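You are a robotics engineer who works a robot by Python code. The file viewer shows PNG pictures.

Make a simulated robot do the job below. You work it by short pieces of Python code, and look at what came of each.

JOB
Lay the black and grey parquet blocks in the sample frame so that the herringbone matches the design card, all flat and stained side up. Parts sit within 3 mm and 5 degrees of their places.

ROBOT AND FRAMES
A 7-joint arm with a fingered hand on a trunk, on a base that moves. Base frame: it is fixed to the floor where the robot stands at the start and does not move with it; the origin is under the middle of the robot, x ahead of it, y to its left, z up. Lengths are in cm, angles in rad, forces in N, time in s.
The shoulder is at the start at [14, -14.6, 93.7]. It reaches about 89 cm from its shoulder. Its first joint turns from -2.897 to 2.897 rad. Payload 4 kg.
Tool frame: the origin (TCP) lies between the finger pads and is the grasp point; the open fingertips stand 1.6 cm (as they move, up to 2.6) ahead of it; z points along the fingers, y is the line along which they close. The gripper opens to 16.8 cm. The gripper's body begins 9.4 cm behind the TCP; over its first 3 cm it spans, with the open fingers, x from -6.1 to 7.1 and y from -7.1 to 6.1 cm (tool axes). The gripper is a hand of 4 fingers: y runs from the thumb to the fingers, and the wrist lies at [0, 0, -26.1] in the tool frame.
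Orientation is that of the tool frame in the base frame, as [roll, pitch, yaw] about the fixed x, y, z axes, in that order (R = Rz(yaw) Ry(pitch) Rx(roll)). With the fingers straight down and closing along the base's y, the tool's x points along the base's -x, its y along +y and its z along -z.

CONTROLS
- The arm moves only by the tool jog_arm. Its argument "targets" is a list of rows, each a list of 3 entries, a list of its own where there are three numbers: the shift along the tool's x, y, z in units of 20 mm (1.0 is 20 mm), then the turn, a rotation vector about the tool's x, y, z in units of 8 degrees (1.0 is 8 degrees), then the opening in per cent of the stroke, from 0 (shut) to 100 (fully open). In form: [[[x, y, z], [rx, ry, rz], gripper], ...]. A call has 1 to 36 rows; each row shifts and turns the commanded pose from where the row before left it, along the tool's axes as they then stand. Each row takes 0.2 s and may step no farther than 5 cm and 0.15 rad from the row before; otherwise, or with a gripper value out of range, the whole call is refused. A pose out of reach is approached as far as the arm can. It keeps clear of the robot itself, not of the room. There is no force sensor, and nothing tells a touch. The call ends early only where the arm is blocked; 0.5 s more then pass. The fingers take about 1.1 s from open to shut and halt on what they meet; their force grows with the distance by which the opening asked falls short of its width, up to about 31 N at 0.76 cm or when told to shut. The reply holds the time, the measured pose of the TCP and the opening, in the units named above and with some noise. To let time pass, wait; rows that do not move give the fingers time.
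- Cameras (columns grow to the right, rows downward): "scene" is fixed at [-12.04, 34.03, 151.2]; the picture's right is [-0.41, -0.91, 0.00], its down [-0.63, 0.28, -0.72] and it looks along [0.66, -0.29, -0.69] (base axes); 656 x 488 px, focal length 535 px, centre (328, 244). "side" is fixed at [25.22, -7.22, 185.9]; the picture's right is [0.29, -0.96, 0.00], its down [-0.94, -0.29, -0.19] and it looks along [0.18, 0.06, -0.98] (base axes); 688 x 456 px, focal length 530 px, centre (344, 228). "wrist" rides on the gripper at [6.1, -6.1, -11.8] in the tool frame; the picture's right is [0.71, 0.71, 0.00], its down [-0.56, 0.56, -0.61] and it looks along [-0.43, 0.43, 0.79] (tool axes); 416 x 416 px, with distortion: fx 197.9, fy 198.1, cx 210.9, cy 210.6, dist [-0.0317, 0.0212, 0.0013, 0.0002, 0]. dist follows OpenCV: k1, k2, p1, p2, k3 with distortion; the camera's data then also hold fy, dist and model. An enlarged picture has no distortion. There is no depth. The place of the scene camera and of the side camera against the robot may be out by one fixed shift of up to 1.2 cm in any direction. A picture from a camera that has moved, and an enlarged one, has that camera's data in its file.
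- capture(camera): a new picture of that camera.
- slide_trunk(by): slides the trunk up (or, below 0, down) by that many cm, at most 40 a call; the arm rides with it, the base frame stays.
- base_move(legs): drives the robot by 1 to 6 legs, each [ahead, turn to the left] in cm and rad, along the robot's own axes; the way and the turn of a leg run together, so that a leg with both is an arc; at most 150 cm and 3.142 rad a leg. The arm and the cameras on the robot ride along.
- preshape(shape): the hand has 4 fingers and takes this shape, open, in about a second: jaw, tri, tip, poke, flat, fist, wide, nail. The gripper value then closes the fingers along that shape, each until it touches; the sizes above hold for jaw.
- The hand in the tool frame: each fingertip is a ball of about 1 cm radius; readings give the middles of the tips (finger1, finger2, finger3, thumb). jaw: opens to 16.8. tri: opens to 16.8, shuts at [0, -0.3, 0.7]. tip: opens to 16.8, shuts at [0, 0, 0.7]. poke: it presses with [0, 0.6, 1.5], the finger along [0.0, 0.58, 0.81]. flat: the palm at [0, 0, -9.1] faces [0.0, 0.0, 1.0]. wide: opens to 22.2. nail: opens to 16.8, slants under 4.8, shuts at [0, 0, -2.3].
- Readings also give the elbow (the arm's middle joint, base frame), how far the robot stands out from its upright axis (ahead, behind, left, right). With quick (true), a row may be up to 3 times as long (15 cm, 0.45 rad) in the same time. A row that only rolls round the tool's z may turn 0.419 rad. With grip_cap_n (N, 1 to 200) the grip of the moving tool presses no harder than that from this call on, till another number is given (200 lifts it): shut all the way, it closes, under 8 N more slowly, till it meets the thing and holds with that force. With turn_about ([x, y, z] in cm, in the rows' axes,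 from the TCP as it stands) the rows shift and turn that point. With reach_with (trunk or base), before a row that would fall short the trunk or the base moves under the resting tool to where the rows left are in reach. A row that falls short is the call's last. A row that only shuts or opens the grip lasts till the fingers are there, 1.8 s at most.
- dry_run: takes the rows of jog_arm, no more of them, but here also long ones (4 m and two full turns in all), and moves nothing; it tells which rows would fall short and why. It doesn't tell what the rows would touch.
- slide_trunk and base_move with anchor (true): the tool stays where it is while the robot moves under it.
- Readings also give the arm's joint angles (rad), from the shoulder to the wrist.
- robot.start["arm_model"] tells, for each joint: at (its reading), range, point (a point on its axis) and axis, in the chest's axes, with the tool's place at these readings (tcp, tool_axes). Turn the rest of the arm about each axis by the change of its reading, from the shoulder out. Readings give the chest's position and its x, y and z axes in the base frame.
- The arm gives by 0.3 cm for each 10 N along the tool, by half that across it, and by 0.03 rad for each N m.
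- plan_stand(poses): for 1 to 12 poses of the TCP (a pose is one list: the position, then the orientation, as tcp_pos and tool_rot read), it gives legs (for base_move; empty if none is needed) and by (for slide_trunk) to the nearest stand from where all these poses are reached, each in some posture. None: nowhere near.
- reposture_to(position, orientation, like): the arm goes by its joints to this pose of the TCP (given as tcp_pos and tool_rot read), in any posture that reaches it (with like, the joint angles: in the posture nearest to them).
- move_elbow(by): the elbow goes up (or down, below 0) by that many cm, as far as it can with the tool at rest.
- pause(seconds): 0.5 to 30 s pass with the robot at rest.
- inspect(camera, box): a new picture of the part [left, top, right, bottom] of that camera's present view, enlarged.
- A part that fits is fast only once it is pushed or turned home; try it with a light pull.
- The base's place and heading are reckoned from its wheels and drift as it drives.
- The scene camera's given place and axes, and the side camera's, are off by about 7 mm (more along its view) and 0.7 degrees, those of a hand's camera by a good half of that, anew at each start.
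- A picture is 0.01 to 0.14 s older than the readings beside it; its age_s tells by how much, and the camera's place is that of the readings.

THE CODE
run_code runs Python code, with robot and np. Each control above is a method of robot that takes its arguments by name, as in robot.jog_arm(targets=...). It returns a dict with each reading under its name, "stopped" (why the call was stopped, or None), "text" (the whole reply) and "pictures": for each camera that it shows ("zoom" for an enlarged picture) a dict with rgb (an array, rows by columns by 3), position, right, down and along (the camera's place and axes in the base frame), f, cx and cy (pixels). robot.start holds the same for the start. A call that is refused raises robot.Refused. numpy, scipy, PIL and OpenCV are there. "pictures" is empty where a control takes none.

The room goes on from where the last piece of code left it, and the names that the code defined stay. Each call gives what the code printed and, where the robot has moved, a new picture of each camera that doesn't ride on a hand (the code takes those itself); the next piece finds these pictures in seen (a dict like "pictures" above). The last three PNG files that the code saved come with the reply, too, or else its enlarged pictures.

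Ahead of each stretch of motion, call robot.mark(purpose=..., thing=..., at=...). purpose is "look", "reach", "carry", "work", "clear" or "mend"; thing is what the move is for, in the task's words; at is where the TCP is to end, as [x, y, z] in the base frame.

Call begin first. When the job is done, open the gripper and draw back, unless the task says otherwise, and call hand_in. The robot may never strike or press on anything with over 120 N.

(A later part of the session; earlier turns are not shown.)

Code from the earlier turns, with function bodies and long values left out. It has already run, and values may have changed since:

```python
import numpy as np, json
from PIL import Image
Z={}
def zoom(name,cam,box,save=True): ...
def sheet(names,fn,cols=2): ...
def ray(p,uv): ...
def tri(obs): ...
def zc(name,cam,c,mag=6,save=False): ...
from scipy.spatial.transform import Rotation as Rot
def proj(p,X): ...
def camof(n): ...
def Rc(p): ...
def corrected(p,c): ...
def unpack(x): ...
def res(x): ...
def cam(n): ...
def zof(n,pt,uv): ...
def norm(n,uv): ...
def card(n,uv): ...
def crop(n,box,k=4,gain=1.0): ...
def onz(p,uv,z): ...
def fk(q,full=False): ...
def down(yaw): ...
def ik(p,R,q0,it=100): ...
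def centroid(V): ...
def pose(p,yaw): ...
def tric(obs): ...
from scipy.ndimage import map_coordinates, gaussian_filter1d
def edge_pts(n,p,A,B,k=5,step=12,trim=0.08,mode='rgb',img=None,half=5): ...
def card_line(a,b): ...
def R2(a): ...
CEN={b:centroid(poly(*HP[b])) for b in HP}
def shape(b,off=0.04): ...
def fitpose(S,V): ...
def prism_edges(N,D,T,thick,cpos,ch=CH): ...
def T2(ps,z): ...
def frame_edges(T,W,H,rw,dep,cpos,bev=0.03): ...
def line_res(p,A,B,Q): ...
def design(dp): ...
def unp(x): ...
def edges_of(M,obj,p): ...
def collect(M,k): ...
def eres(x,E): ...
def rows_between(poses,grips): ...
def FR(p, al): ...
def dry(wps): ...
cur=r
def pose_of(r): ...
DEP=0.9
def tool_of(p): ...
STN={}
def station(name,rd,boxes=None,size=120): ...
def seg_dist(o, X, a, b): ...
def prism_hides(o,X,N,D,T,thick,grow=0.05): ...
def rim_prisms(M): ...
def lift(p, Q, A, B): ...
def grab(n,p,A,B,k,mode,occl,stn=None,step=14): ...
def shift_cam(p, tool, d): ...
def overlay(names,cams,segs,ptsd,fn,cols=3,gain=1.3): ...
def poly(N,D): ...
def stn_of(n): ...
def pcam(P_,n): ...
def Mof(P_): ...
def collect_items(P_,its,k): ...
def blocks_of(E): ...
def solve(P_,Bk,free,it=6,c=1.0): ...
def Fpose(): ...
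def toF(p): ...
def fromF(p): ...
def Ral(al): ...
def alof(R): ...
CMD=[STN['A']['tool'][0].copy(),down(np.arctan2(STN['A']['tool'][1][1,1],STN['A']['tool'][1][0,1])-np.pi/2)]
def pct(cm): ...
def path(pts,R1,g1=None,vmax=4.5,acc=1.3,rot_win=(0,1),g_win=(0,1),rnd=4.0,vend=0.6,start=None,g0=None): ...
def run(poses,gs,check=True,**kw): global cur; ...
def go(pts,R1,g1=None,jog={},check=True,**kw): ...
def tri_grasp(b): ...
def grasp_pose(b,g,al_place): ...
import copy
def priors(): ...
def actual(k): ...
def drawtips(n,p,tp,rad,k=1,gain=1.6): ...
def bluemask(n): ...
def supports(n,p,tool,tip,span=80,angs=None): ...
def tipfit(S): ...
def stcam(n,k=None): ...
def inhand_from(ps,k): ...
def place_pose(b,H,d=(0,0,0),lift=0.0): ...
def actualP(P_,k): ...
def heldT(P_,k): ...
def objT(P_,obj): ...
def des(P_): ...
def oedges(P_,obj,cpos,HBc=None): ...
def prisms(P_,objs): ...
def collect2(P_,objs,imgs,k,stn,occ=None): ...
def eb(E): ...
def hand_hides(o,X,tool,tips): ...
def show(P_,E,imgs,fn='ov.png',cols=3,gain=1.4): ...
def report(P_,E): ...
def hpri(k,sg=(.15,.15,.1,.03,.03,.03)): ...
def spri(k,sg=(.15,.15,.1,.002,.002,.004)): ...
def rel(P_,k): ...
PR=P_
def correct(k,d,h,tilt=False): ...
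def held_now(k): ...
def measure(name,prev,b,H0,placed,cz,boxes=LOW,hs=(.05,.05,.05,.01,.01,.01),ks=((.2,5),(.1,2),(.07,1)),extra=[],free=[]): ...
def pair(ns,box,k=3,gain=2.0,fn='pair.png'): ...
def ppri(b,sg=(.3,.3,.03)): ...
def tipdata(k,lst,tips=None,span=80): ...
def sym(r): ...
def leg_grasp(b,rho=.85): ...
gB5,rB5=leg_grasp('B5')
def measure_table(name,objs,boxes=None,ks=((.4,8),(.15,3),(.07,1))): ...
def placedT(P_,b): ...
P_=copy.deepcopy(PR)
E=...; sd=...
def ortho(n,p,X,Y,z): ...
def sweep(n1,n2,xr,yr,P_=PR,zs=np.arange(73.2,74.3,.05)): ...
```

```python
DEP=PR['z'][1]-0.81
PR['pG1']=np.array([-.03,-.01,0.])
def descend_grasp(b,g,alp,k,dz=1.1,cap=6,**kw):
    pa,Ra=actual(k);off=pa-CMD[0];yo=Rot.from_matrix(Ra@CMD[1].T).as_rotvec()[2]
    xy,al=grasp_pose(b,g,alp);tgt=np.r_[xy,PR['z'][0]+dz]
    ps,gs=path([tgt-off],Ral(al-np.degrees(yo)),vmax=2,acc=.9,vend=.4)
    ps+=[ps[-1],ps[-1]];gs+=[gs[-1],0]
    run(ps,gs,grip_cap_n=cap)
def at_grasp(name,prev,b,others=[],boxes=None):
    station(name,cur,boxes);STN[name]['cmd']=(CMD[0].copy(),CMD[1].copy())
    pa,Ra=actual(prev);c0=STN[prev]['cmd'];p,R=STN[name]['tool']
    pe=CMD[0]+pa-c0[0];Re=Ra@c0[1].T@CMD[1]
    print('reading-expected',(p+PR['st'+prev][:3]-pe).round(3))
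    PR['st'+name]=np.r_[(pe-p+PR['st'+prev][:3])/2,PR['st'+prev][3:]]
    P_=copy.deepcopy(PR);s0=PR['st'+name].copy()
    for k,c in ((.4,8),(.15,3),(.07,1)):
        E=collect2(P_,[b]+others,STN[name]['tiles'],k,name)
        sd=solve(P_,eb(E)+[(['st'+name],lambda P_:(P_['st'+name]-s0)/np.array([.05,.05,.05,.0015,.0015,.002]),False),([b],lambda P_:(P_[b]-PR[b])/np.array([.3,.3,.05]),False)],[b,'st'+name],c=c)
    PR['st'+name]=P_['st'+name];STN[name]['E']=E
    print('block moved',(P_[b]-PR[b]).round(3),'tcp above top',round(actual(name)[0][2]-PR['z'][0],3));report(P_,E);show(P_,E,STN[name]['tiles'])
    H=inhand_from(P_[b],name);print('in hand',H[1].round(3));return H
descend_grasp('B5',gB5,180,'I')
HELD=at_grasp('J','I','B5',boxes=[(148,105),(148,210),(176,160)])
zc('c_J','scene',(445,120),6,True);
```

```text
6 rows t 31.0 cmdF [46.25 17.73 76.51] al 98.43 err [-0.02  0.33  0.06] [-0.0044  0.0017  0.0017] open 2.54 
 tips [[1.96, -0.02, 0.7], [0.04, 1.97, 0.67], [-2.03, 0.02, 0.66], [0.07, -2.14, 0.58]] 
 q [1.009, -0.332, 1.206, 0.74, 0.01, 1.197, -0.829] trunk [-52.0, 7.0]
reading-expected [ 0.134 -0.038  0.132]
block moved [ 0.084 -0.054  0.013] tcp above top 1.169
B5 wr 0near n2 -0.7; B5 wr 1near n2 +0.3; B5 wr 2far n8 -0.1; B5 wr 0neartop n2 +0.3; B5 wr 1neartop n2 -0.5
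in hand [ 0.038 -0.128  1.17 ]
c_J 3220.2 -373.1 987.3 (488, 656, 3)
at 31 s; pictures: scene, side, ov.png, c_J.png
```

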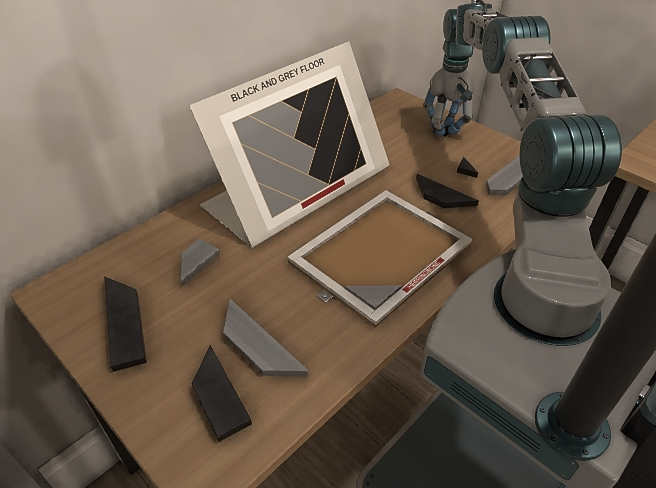

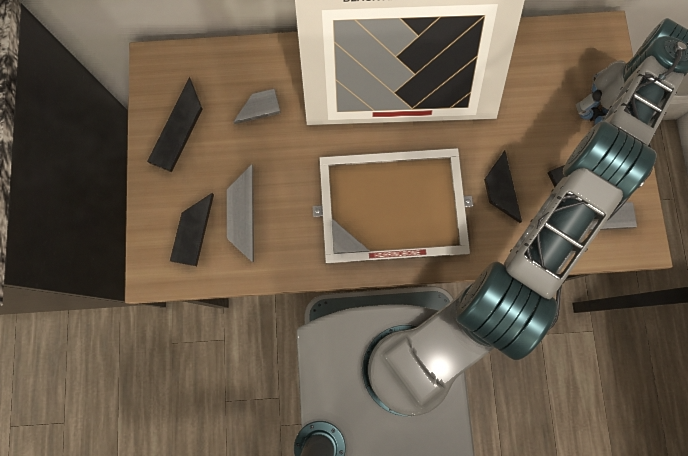

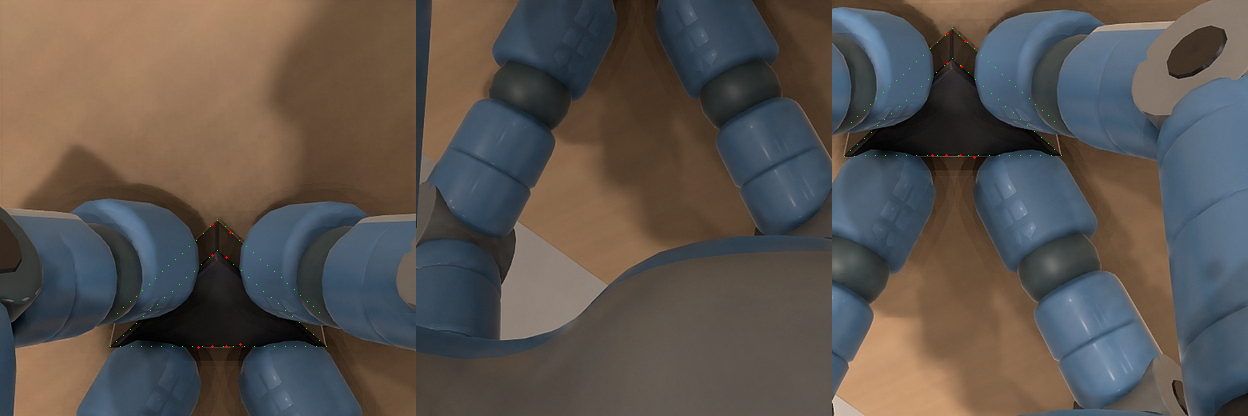

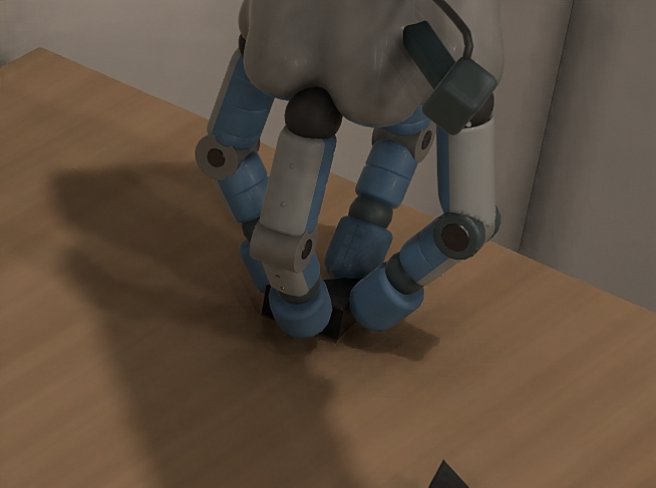

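```python
pp,Rp=place_pose('B5',HELD,(-0.08,0.08,0),lift=1.8)
robot.mark(purpose='carry',thing='small black corner block',at=(pp-[0,0,1.3]).round(1).tolist())
go([CMD[0]+[0,0,2]],CMD[1],vmax=1.2,acc=.8,vend=.6)
station('K',cur,[(176,160)])
pair(['wJ_2','wK_0'],(0,0,260,220),2,2.0)
```

```text
3 rows t 32.1 cmdF [46.25 17.73 78.51] al 98.43 err [-0.01  0.18  0.06] [-0.0044  0.0017  0.0017] open 1.24 
 tips [[1.31, -0.07, 0.59], [-0.03, 1.67, 0.53], [-1.66, 0.06, 0.78], [0.01, -1.59, 0.64]] 
 q [1.004, -0.325, 1.168, 0.74, 0.01, 1.236, -0.833] trunk [-52.0, 7.0]
at 32 s; pictures: scene, side, pair.png
```

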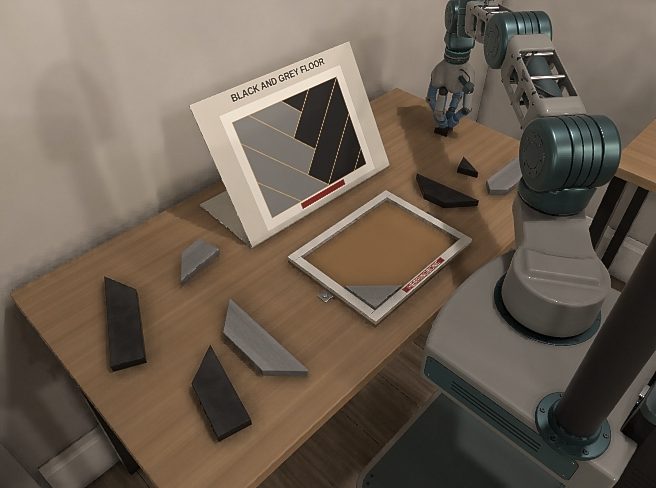

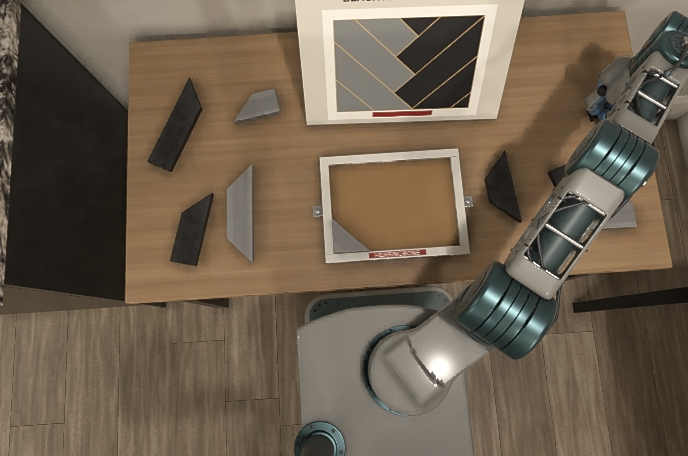

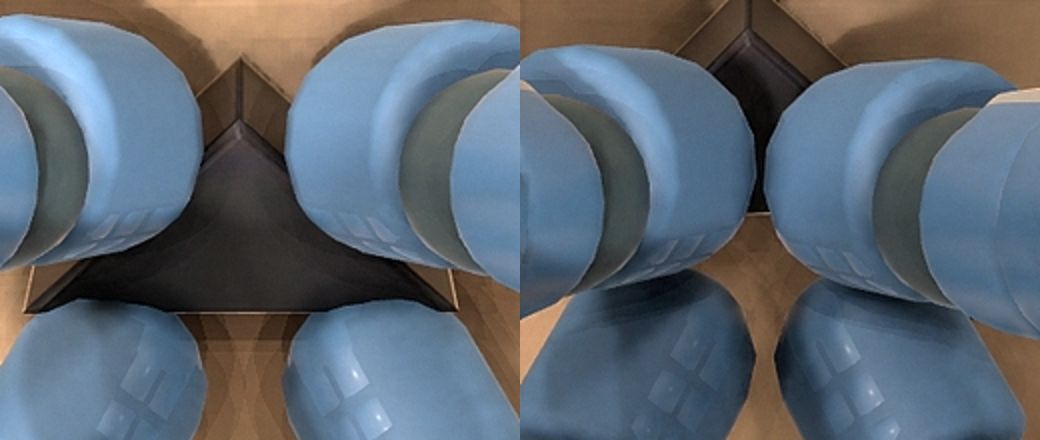

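```python
robot.mark(purpose='mend',thing='small black corner block',at=(CMD[0]-[0,0,2.5]).round(1).tolist())
run([tuple(CMD),(CMD[0]-[0,0,.3],CMD[1]),(CMD[0]-[0,0,.5],CMD[1])],[pct(4.0)]*2,check=False)
station('L',cur,[(148,105),(176,160),(156,130)]);STN['L']['cmd']=(CMD[0].copy(),CMD[1].copy())
PR['stL']=PR['stJ'].copy();s0=PR['stJ'].copy();old=PR['B5'].copy()
zc('c_L','scene',(445,125),6)
for k,c in ((.4,8),(.15,3),(.07,1)):
    E=collect2(PR,['B5'],STN['L']['tiles'],k,'L');sd=solve(PR,eb(E),['B5'],c=c)
print(PR['B5']-old,sd,actual('L')[0]-CMD[0]);report(PR,E);show(PR,E,STN['L']['tiles'])
```

```text
2 rows t 33.3 cmdF [46.25 17.73 78.01] al 98.43 err [-0.23  0.2   0.01] [-0.0044  0.0017  0.0017] open 3.95 
 tips [[2.95, 0.0, 0.7], [0.02, 3.01, 0.73], [-2.93, -0.13, 0.72], [0.0, -2.94, 0.68]] 
 q [1.007, -0.33, 1.173, 0.75, 0.01, 1.22, -0.831] trunk [-52.0, 7.0]
c_L 3220.2 -373.1 963.2 (488, 656, 3)
[-0.34061818 -0.16885809  0.03765706] {'B5': array([0.00384024, 0.01047328, 0.00200431])} [-0.2373851  -0.00669165 -0.11005845]
B5 wr 0near n12 -1.5; B5 wr 1near n11 -1.3; B5 wr 2far n42 -0.1; B5 wr 0neartop n15 -0.3; B5 wr 1neartop n9 -1.3
at 33 s; pictures: scene, side, ov.png
```

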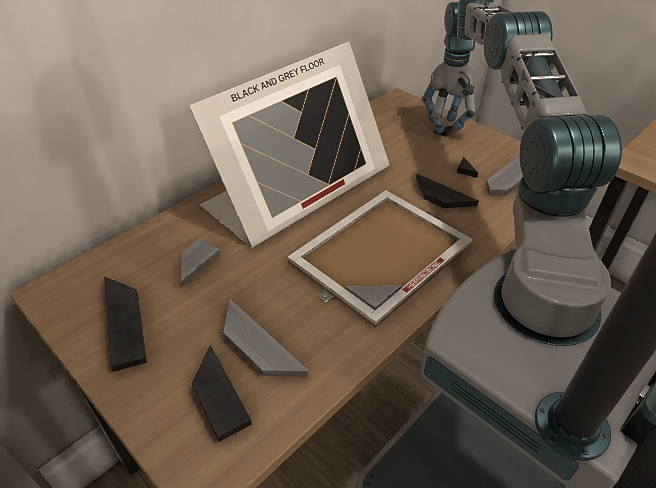

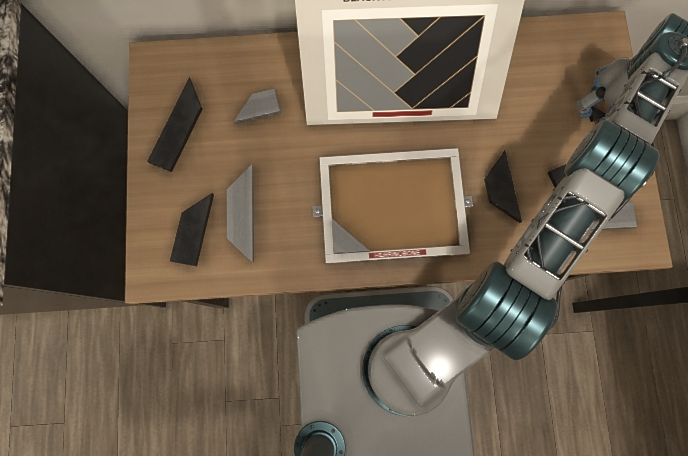

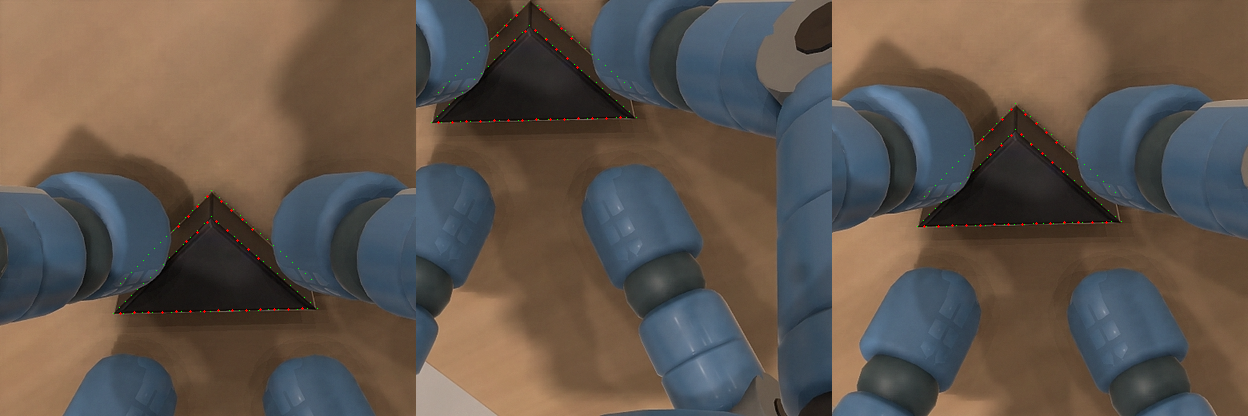

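```python
PR['stL'][2]+=0.03-(actual('L')[0]-CMD[0])[2]
for k,c in ((.2,3),(.07,1)):
    E=collect2(PR,['B5'],STN['L']['tiles'],k,'L');sd=solve(PR,eb(E),['B5'],c=c)
report(PR,E)
descend_grasp('B5',gB5,180,'L',dz=0.58,cap=6)
HELD=at_grasp('M','L','B5',boxes=[(148,105),(156,140),(176,160)])
pp,Rp=place_pose('B5',HELD,(-0.08,0.08,0),lift=1.8)
robot.mark(purpose='carry',thing='small black corner block',at=(pp-[0,0,.9]).round(1).tolist())
go([CMD[0]+[0,0,2]],CMD[1],vmax=1.2,acc=.8,vend=.6)
station('N',cur,[(176,160)])
pair(['wM_2','wN_0'],(0,0,260,220),2,2.0)
```

```text
B5 wr 0near n12 -0.8; B5 wr 1near n11 -0.5; B5 wr 2far n42 -0.0; B5 wr 0neartop n12 +0.3; B5 wr 1neartop n9 +0.6
5 rows t 35.8 cmdF [46.34 17.63 75.94] al 100.47 err [-0.1   0.22 -0.12] [-0.0049  0.0024 -0.0029] open 2.47 
 tips [[2.01, -0.02, 0.61], [0.02, 2.04, 0.61], [-1.89, -0.03, 0.51], [-0.02, -2.1, 0.6]] 
 q [1.025, -0.351, 1.208, 0.738, 0.01, 1.196, -0.859] trunk [-51.4, 7.6]
reading-expected [0.249 0.111 0.045]
block moved [ 0.205 -0.015 -0.   ] tcp above top 0.557
B5 wr 1near n3 +0.4; B5 wr 2far n9 +0.1; B5 wr 0neartop n6 +0.8; B5 wr 1neartop n3 +1.2; B5 wr 0near n2 +0.4
in hand [-0.031 -0.091  0.558]
3 rows t 36.9 cmdF [46.34 17.63 77.94] al 100.47 err [-0.19  0.25  0.04] [-0.0049  0.0024 -0.0029] open 2.49 
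 tips [[2.01, -0.02, 0.61], [0.02, 2.04, 0.61], [-1.97, -0.03, 0.63], [-0.02, -2.1, 0.6]] 
 q [1.026, -0.353, 1.164, 0.752, 0.01, 1.227, -0.859] trunk [-51.4, 7.6]
at 37 s; pictures: scene, side, ov.png, pair.png
```

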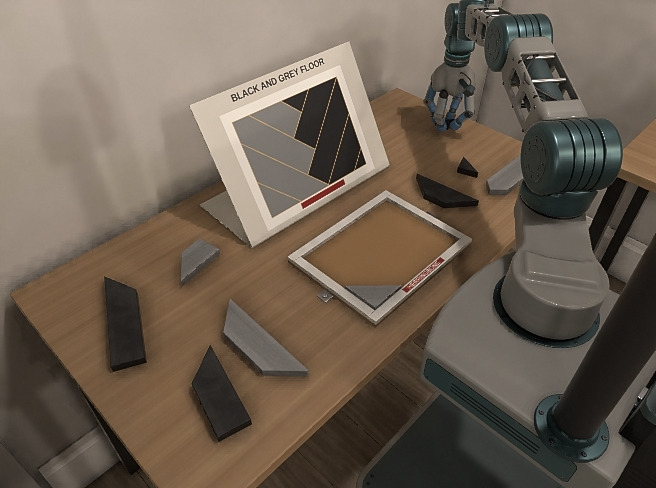

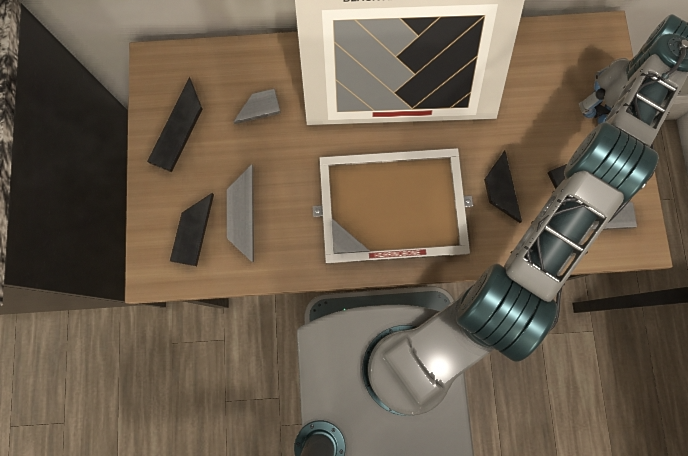

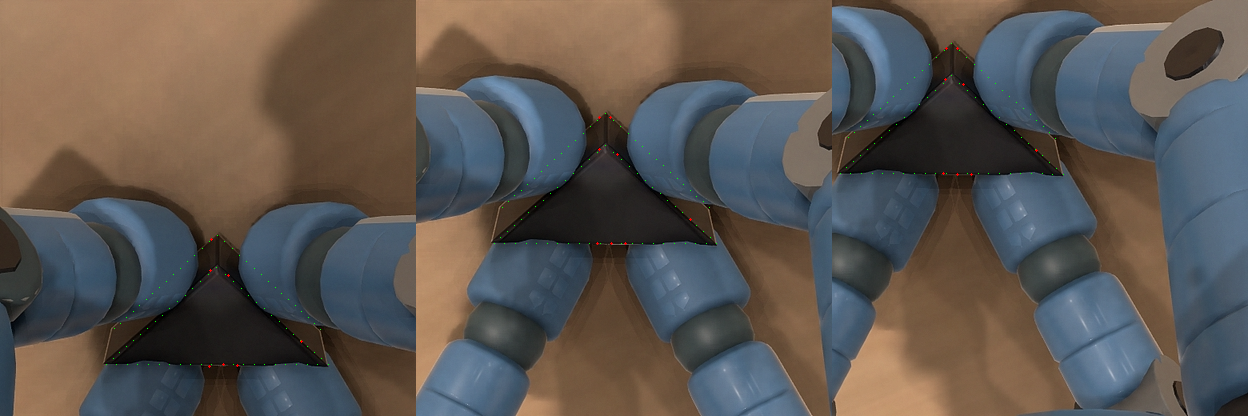

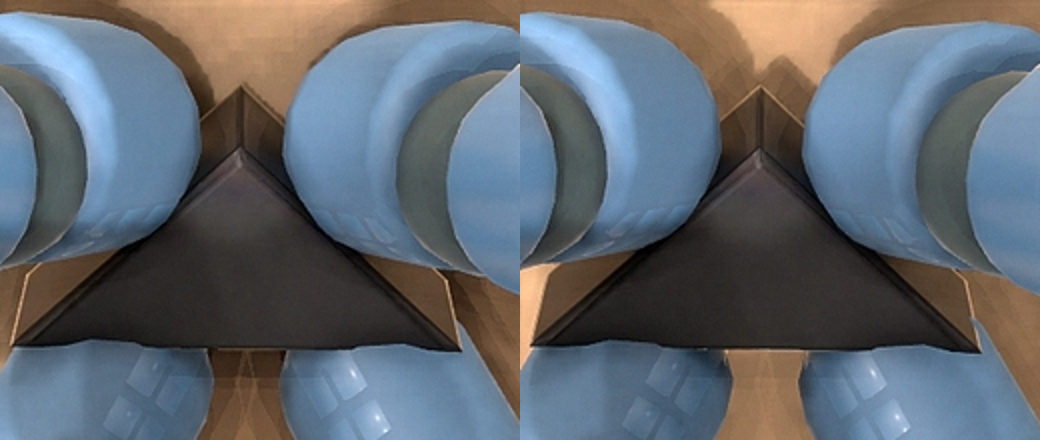

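```python
print(toF(pp),alof(Rp))
go([CMD[0]+[0,0,3],pp+[0,0,2.5],pp],Rp,rot_win=(0.05,.9),rnd=3)
PR['stN']=np.array([.04,-.12,.06,.001,.002,0])
BX=[(38,105),(148,105),(258,105),(38,210),(148,210),(258,210),(156,140),(148,20)]
measure('O','N','B5',HELD,['G1'],(fromF([11,-7,76]),6),boxes=BX,hs=(.03,.03,.03,.004,.004,.01),ks=((.35,8),(.15,3),(.07,1)));
```

```text
[11.82602032 -8.38732818 78.55261059] 179.70898294647574
14 rows t 40.3 cmdF [11.83 -8.39 78.55] al 179.71 err [-0.04  0.3  -0.07] [-0.0028  0.      0.0004] open 2.42 
 tips [[1.89, 0.05, 0.64], [0.02, 2.04, 0.61], [-1.97, -0.03, 0.63], [-0.02, -2.1, 0.6]] 
 q [1.691, -1.817, 0.218, 2.386, 0.002, 0.539, -1.435] trunk [-50.8, 8.2]
c_O 3220.2 -361.1 295.2 (488, 656, 3)
actual-cmd [-0.136  0.116  0.054] [-0.0003 -0.0002  0.0026] st [-0.191 -0.01   0.041  0.    -0.     0.001] sd [0.012 0.015 0.037 0.002 0.002 0.002]
in hand [-0.021 -0.003 -0.046 -0.    -0.     0.002] [0.018 0.016 0.022 0.004 0.004 0.008]
B5 bottom offset [-0.237  0.013] turn 0.0009 bottom above floor [1.91 1.9  1.89]
F wr 1in_top n9 -0.0; F wr 1out_bot n18 +0.2; F wr 2in_top n2 -2.3; F wr 2out_bot n15 +0.9; F sc 1in_top n22 -0.2; F sc 1out_bot n9 -0.5; F sc 2in_bot n20 -0.3; F sc 2out_top n17 +0.2; hO wr 0near n2 +2.4; hO wr 1near n2 +0.7; hO wr 2far n6 +0.3; hO wr 1neartop n2 +0.5; hO sc 0near n3 +0.9; hO sc 1far n1 +0.3; hO sc 0neartop n1 -0.3
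at 40 s; pictures: scene, side, ov.png, ov2.png
```

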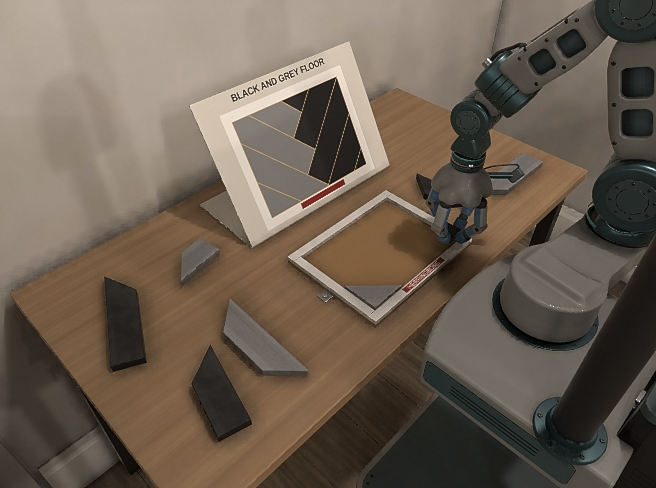

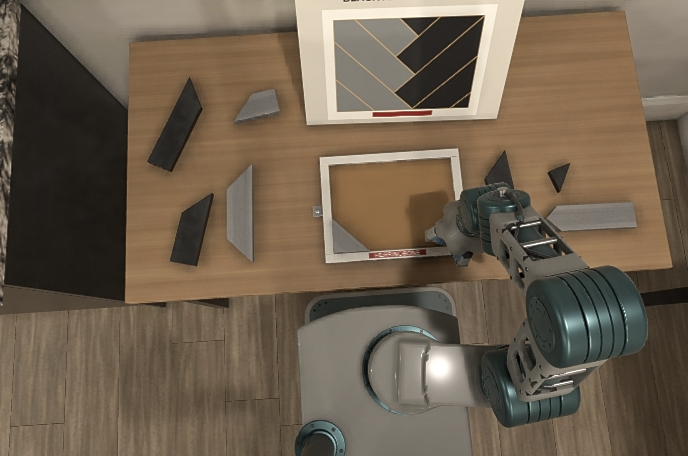

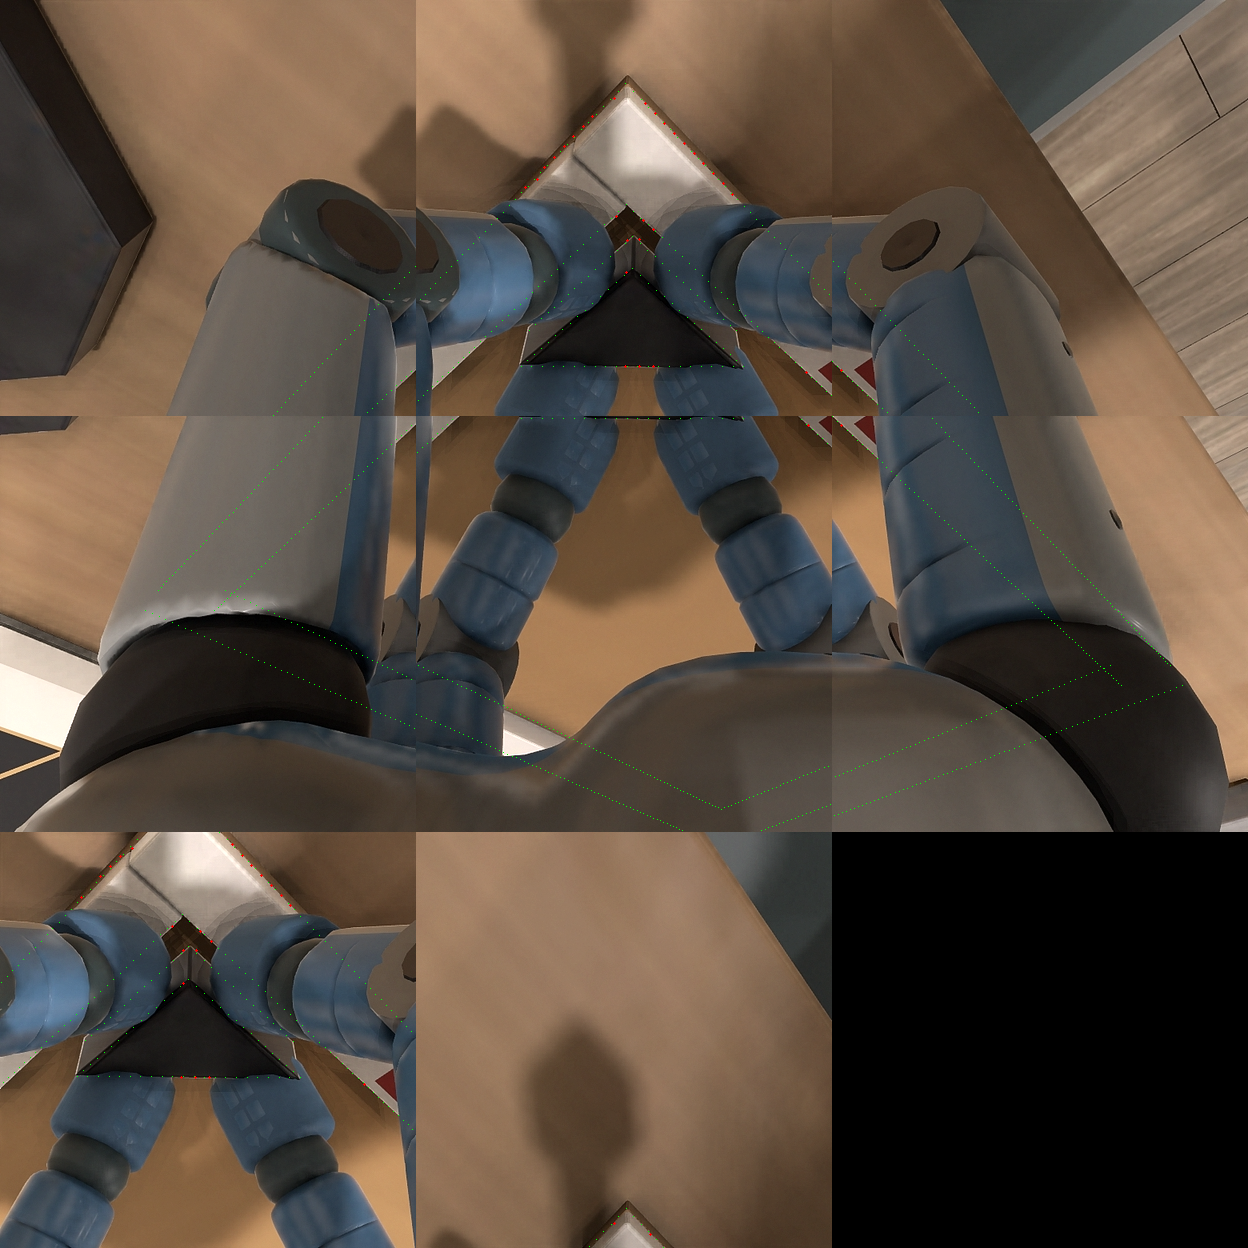

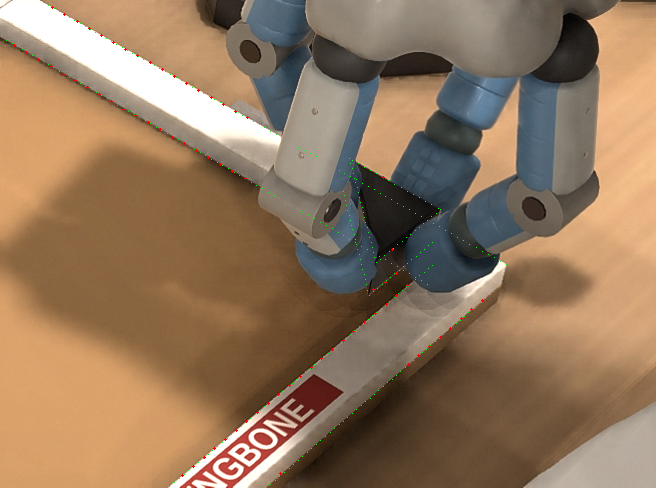

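```python
H=held_now('O');h=2.28-H[1][2]-0.81;print(h)
pp,Rp=correct('O',(-0.07,0.07,0),h)
go([pp],Rp,vmax=.6,acc=.6,vend=.3)
BX2=[(148,105),(156,140),(148,210)]
measure('P','O','B5',H,['G1'],(fromF([11,-7,76]),6),boxes=BX2,hs=(.01,.01,.01,.002,.002,.003));
robot.mark(purpose='clear',thing='small black corner block',at=CMD[0].round(1).tolist())
run([tuple(CMD)]*3,[0,0],check=False,grip_cap_n=1)
station('Q',cur,[(156,140)])
run([tuple(CMD)]*2,[pct(3.3)],check=False)
PR['pB5']=np.array([-.07,.07,0.])
measure('R','P',None,None,['G1','B5'],(fromF([11,-7,76]),6),boxes=BX2,extra=ppri('B5',(.3,.3,.1)),free=['pB5'],ks=((.3,8),(.15,3),(.07,1)));print(PR['pB5'])
pair(['wP_1','wQ_0','wR_1'],(60,50,330,300),2,2.0)
```

```text
0.9586145941728832
B5 bottom offset [-0.237  0.013] turn 0.0009 bottom above floor [1.91 1.9  1.89]
3 rows t 41.4 cmdF [11.99 -8.33 77.61] al 179.66 err [-0.12  0.21  0.02] [-0.0028  0.     -0.0007] open 2.51 
 tips [[1.89, 0.05, 0.64], [0.02, 2.04, 0.61], [-1.97, -0.03, 0.63], [-0.02, -2.1, 0.6]] 
 q [1.689, -1.806, 0.246, 2.393, 0.002, 0.503, -1.442] trunk [-50.8, 8.2]
c_P 3220.2 -361.1 295.2 (488, 656, 3)
actual-cmd [-0.142  0.087 -0.118] [-0.001   0.0003 -0.0021] st [-0.06  -0.073 -0.103 -0.     0.001 -0.002] sd [0.012 0.023 0.051 0.002 0.002 0.001]
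in hand [-0.009  0.005 -0.009 -0.    -0.     0.001] [0.008 0.008 0.009 0.002 0.002 0.003]
B5 bottom offset [-0.05   0.061] turn -0.0055 bottom above floor [0.81 0.8  0.79]
F wr 1in_top n9 -0.1; F wr 1out_bot n15 -0.2; F wr 2in_top n12 -0.1; F wr 2out_bot n11 +1.4; F sc 1in_top n21 -0.1; F sc 1out_bot n8 -0.5; F sc 2in_bot n21 -0.3; F sc 2out_top n17 +0.2; hP wr 0near n2 +2.3; hP wr 1near n2 +0.7; hP wr 2far n6 +0.4; hP wr 0neartop n1 +1.1; hP wr 1neartop n2 +0.0; hP sc 0near n3 -0.4; hP sc 0neartop n1 -1.5
2 rows t 42.4 cmdF [11.99 -8.33 77.61] al 179.66 err [-0.13  0.21  0.03] [-0.0021 -0.0018 -0.0007] open 2.35 
 tips [[2.07, 0.07, 0.67], [-0.03, 2.12, 0.73], [-2.12, -0.04, 0.67], [0.01, -2.21, 0.72]] 
 q [1.689, -1.808, 0.246, 2.393, 0.002, 0.503, -1.442] trunk [-50.8, 8.2]
1 rows t 43.3 cmdF [11.99 -8.33 77.61] al 179.66 err [-0.13  0.2   0.03] [-0.0021 -0.0018 -0.0007] open 3.13 
 tips [[2.44, -0.01, 0.74], [0.02, 2.66, 0.75], [-2.5, -0.01, 0.77], [-0.06, -2.61, 0.68]] 
 q [1.689, -1.808, 0.246, 2.393, 0.002, 0.504, -1.442] trunk [-50.8, 8.2]
c_R 3220.2 -361.1 295.2 (488, 656, 3)
actual-cmd [-0.143  0.074 -0.088] [-0.0013  0.0002 -0.0019] st [-0.053 -0.083 -0.082 -0.     0.001 -0.002] sd [0.01  0.02  0.042 0.002 0.002 0.001]
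F wr 1in_top n17 -0.0; F wr 1out_bot n11 -0.2; F wr 2in_top n21 -0.0; F wr 2out_bot n9 +1.8; F sc 1in_top n21 -0.1; F sc 1out_bot n5 -0.4; F sc 2in_bot n20 -0.3; F sc 2out_top n17 +0.2; pB5 wr 2far n20 -0.0; pB5 wr 0neartop n10 -0.1; pB5 wr 1neartop n12 -0.1; pB5 sc 1far n5 +0.0; pB5 sc 2near n1 +1.9; pB5 sc 0neartop n3 -0.2
[-0.03975471 -0.02055356 -0.02297045]
at 43 s; pictures: scene, side, ov.png, ov2.png, pair.png
```

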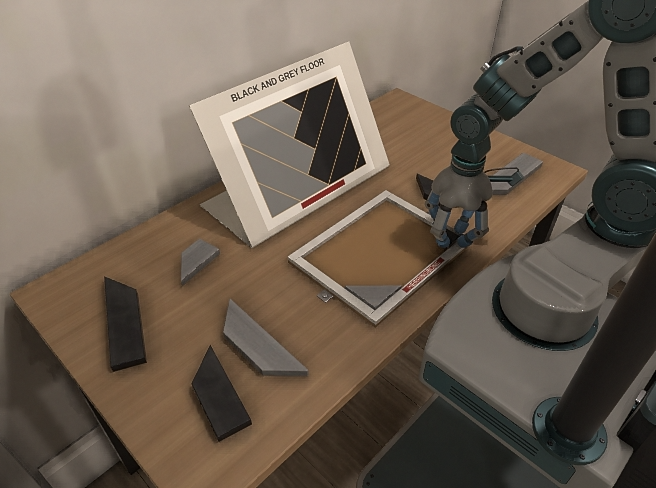

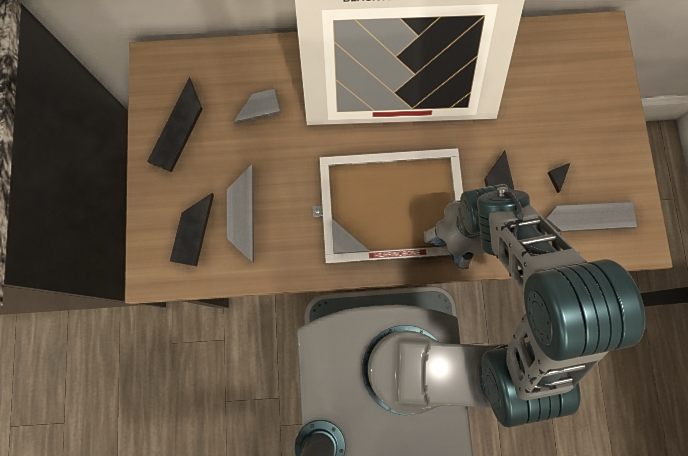

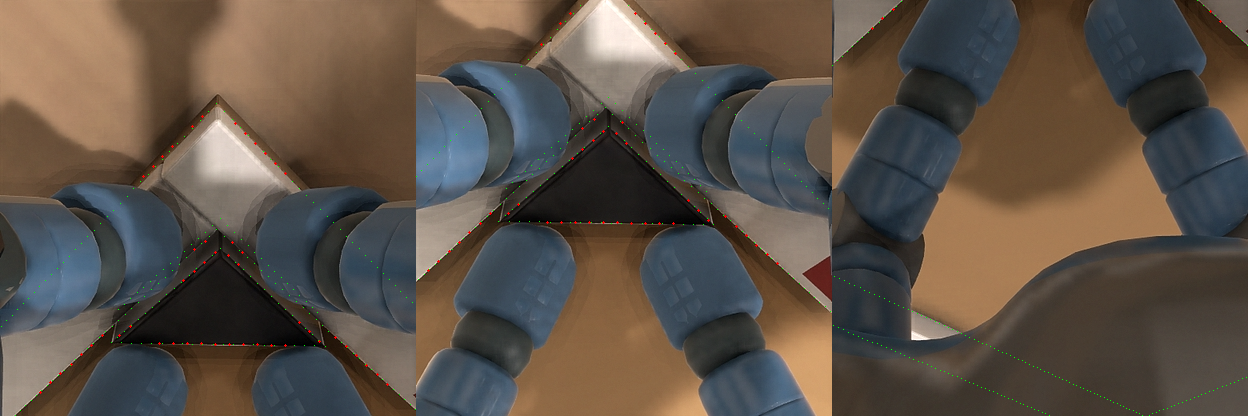

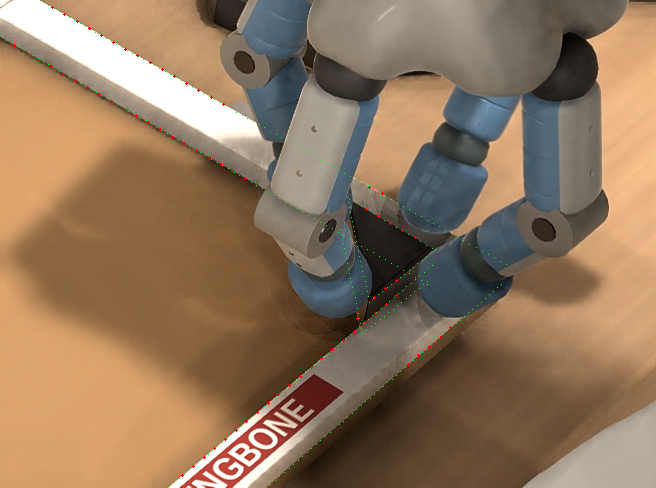

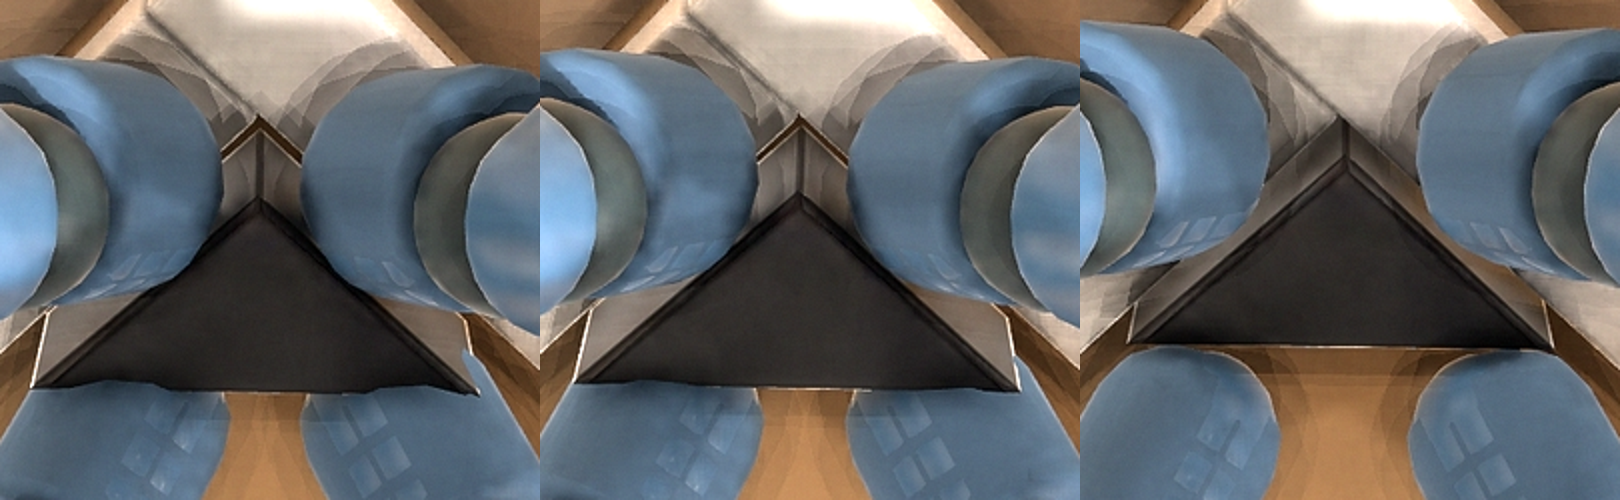

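```python
def b3_grasp(a):
    N,D=des(PR)['B3'];return np.array([D[2]-a,-D[0]+a])
gB3=b3_grasp(4.25);print(gB3+CEN['B3'])
def test(seq):
    ps=[tuple(CMD)];a0=alof(CMD[1])
    for p,al in seq:
        n=max(1,int(np.ceil(abs(al-a0)/60)));p0=ps[-1][0]
        ps+=[(p0+(np.array(p)-p0)*i/n,Ral(a0+(al-a0)*i/n)) for i in range(1,n+1)];a0=al
    return robot.dry_run(targets=rows_between(ps,[40]*len(ps)))['text'].split('\n')[0][:300]
for alp in (270,180):
    xy,al=grasp_pose('B3',gB3,alp);al%=360
    print(alp,al,test([(CMD[0]+[0,0,4],180),(np.r_[xy,81],al),(np.r_[xy,76.3],al),(np.r_[xy,81],al),(fromF([9,-5.5,81]),alp),(fromF([9,-5.5,77.5]),alp),(fromF([9,-5.5,77.5]),alp+4)]))
```

```text
[ 8.96000338 -5.4563671 ]
270 140.6099942273466 every row is in reach
180 50.60999422734659 every row is in reach
at 43 s; pictures: scene, side
```

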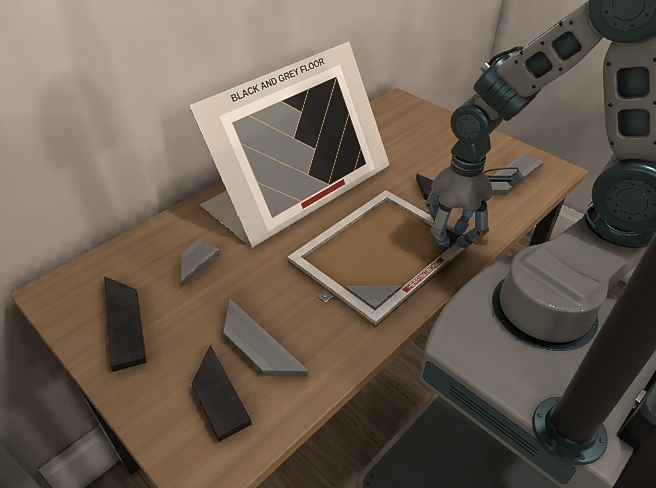

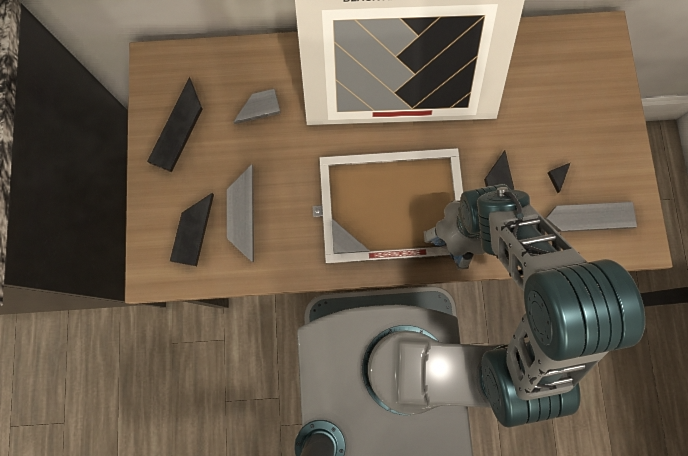

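```python
xy,al=grasp_pose('B3',gB3,270);al%=360
robot.mark(purpose='reach',thing='black trapezoid block',at=np.r_[xy,76.3].round(1).tolist())
p0=CMD[0].copy()
go([p0+[0,0,4],np.r_[xy,81.6],np.r_[xy,79.5]],Ral(al),pct(2*(5.8-.95)),g_win=(.2,.8),rot_win=(.15,.95),rnd=3,vmax=3.5)
measure_table('S',['B3','F','B4','G4'])
```

```text
9 rows t 45.5 cmdF [23.82  2.29 79.5 ] al 140.61 err [ 0.01  0.13 -0.04] [0.0022 0.0045 0.0026] open 9.71 
 tips [[5.79, -0.01, 0.62], [-0.01, 5.82, 0.71], [-5.62, -0.04, 0.73], [-0.03, -5.8, 0.77]] 
 q [1.641, -1.401, 0.475, 1.902, -0.003, 0.768, -1.117] trunk [-50.1, 8.9]
actual-cmd [-0.018 -0.083 -0.03 ] [0.0021 0.0024 0.0021] st [ 0.091 -0.179  0.144  0.001 -0.003 -0.001] sd [0.007 0.005 0.008 0.001 0.001 0.001]
B3 wr 2near n27 -0.6; B3 wr 3far n45 -0.2; B3 wr 2neartop n29 -0.3; B3 wr 0far n19 -0.1; B3 wr 1far n12 -1.6; F wr 2in_top n18 -0.2; F wr 2out_bot n36 +0.9; G4 wr 0near n20 +0.4; G4 wr 3far n12 -0.0; G4 wr 0neartop n22 -0.6; G4 wr 4neartop n12 -1.8
at 46 s; pictures: scene, side, ov.png
```

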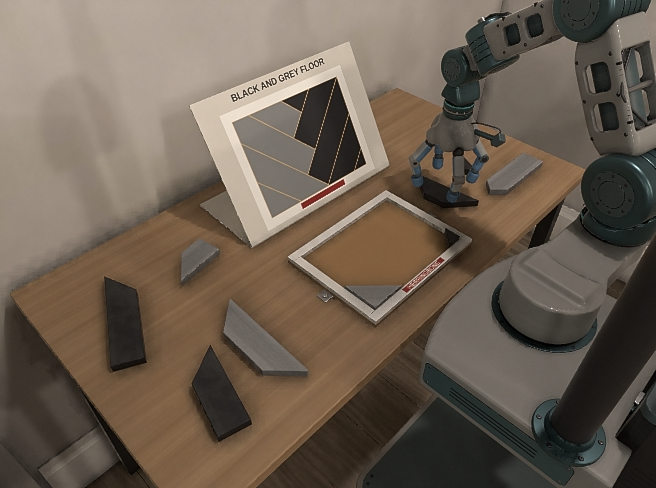

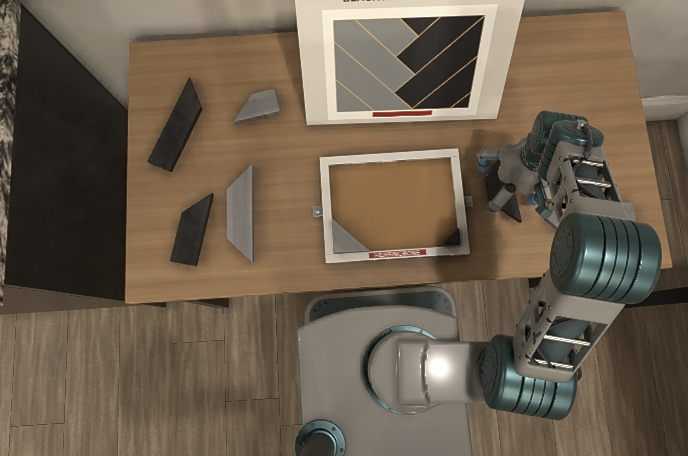

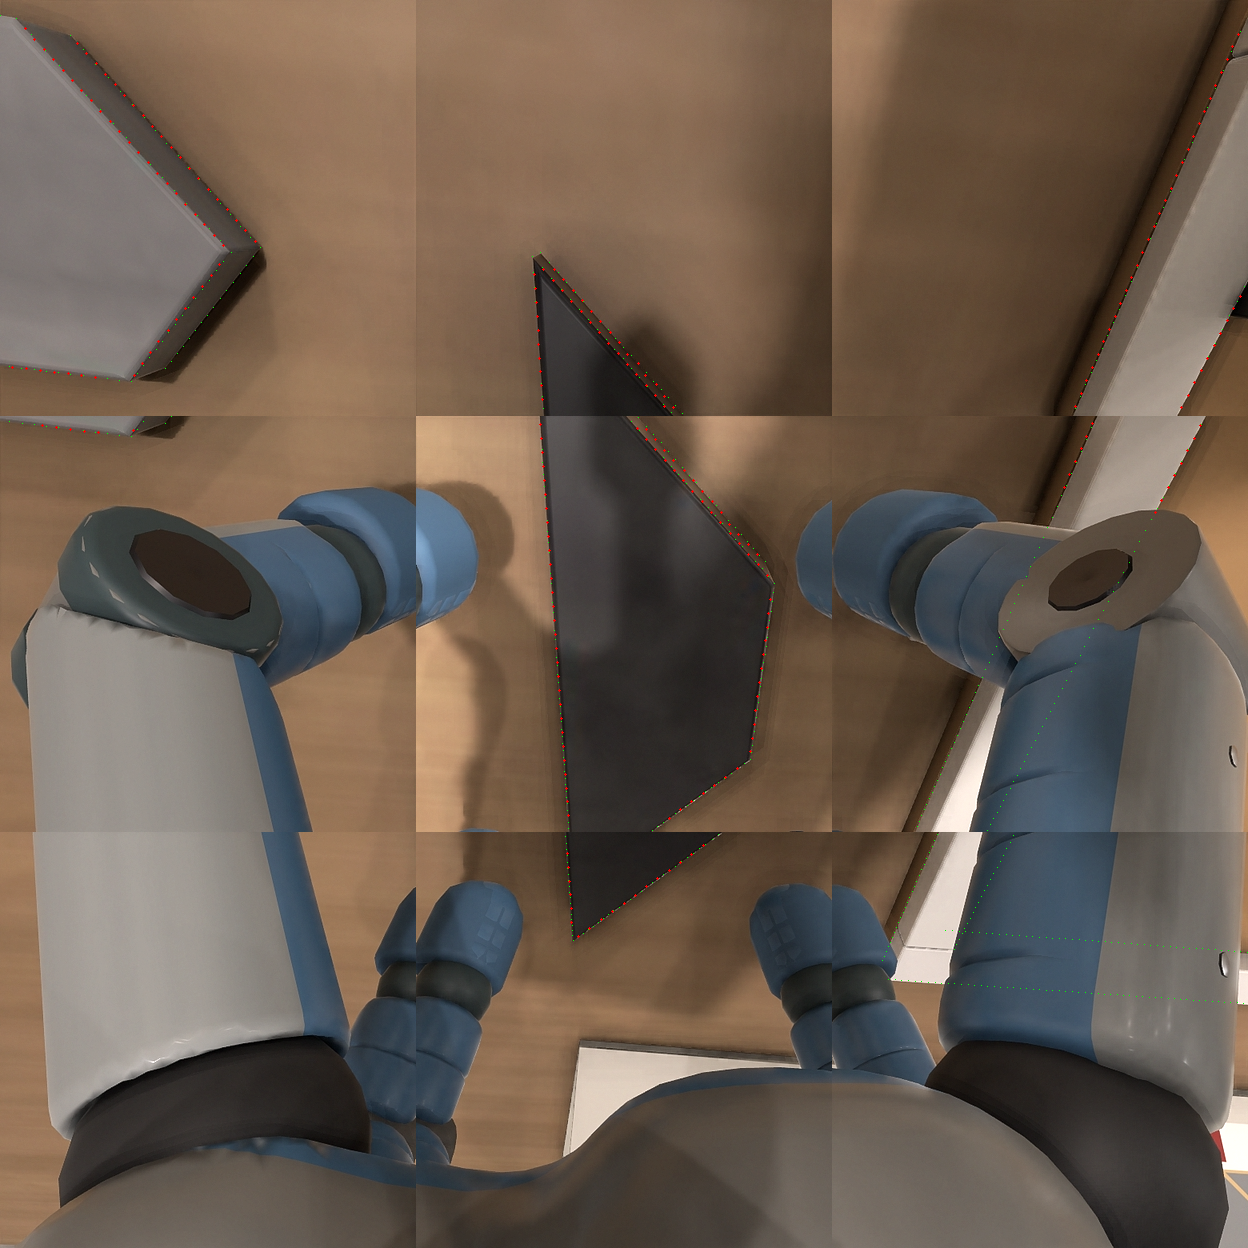

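```python
descend_grasp('B3',gB3,270,'S',dz=0.85,cap=6)
HELD=at_grasp('T','S','B3',others=['F','G4'])
```

```text
6 rows t 48.2 cmdF [23.75  2.34 76.27] al 140.49 err [-0.06  0.16  0.03] [0.0031 0.0042 0.0077] open 7.1 
 tips [[4.69, -0.01, 0.76], [0.08, 4.83, 0.64], [-4.35, 0.03, 0.61], [0.0, -4.5, 0.71]] 
 q [1.632, -1.395, 0.546, 1.92, -0.003, 0.677, -1.117] trunk [-50.1, 8.9]
reading-expected [ 0.05  -0.03   0.412]
block moved [ 0.125 -0.093  0.007] tcp above top 1.009
B3 wr 2near n28 -0.3; B3 wr 3far n35 -0.0; B3 wr 2neartop n28 +0.5; B3 wr 1far n13 -1.8; B3 wr 0far n14 +0.1; F wr 2out_bot n20 +0.4; F wr 2in_top n3 -1.3; F wr 3in_bot n1 -0.2; F wr 3out_top n2 +0.3; G4 wr 0near n18 +0.8; G4 wr 4near n5 +1.5; G4 wr 0neartop n13 -0.8; G4 wr 4neartop n16 -0.6
in hand [-0.069 -0.06   1.008]
at 48 s; pictures: scene, side, ov.png
```

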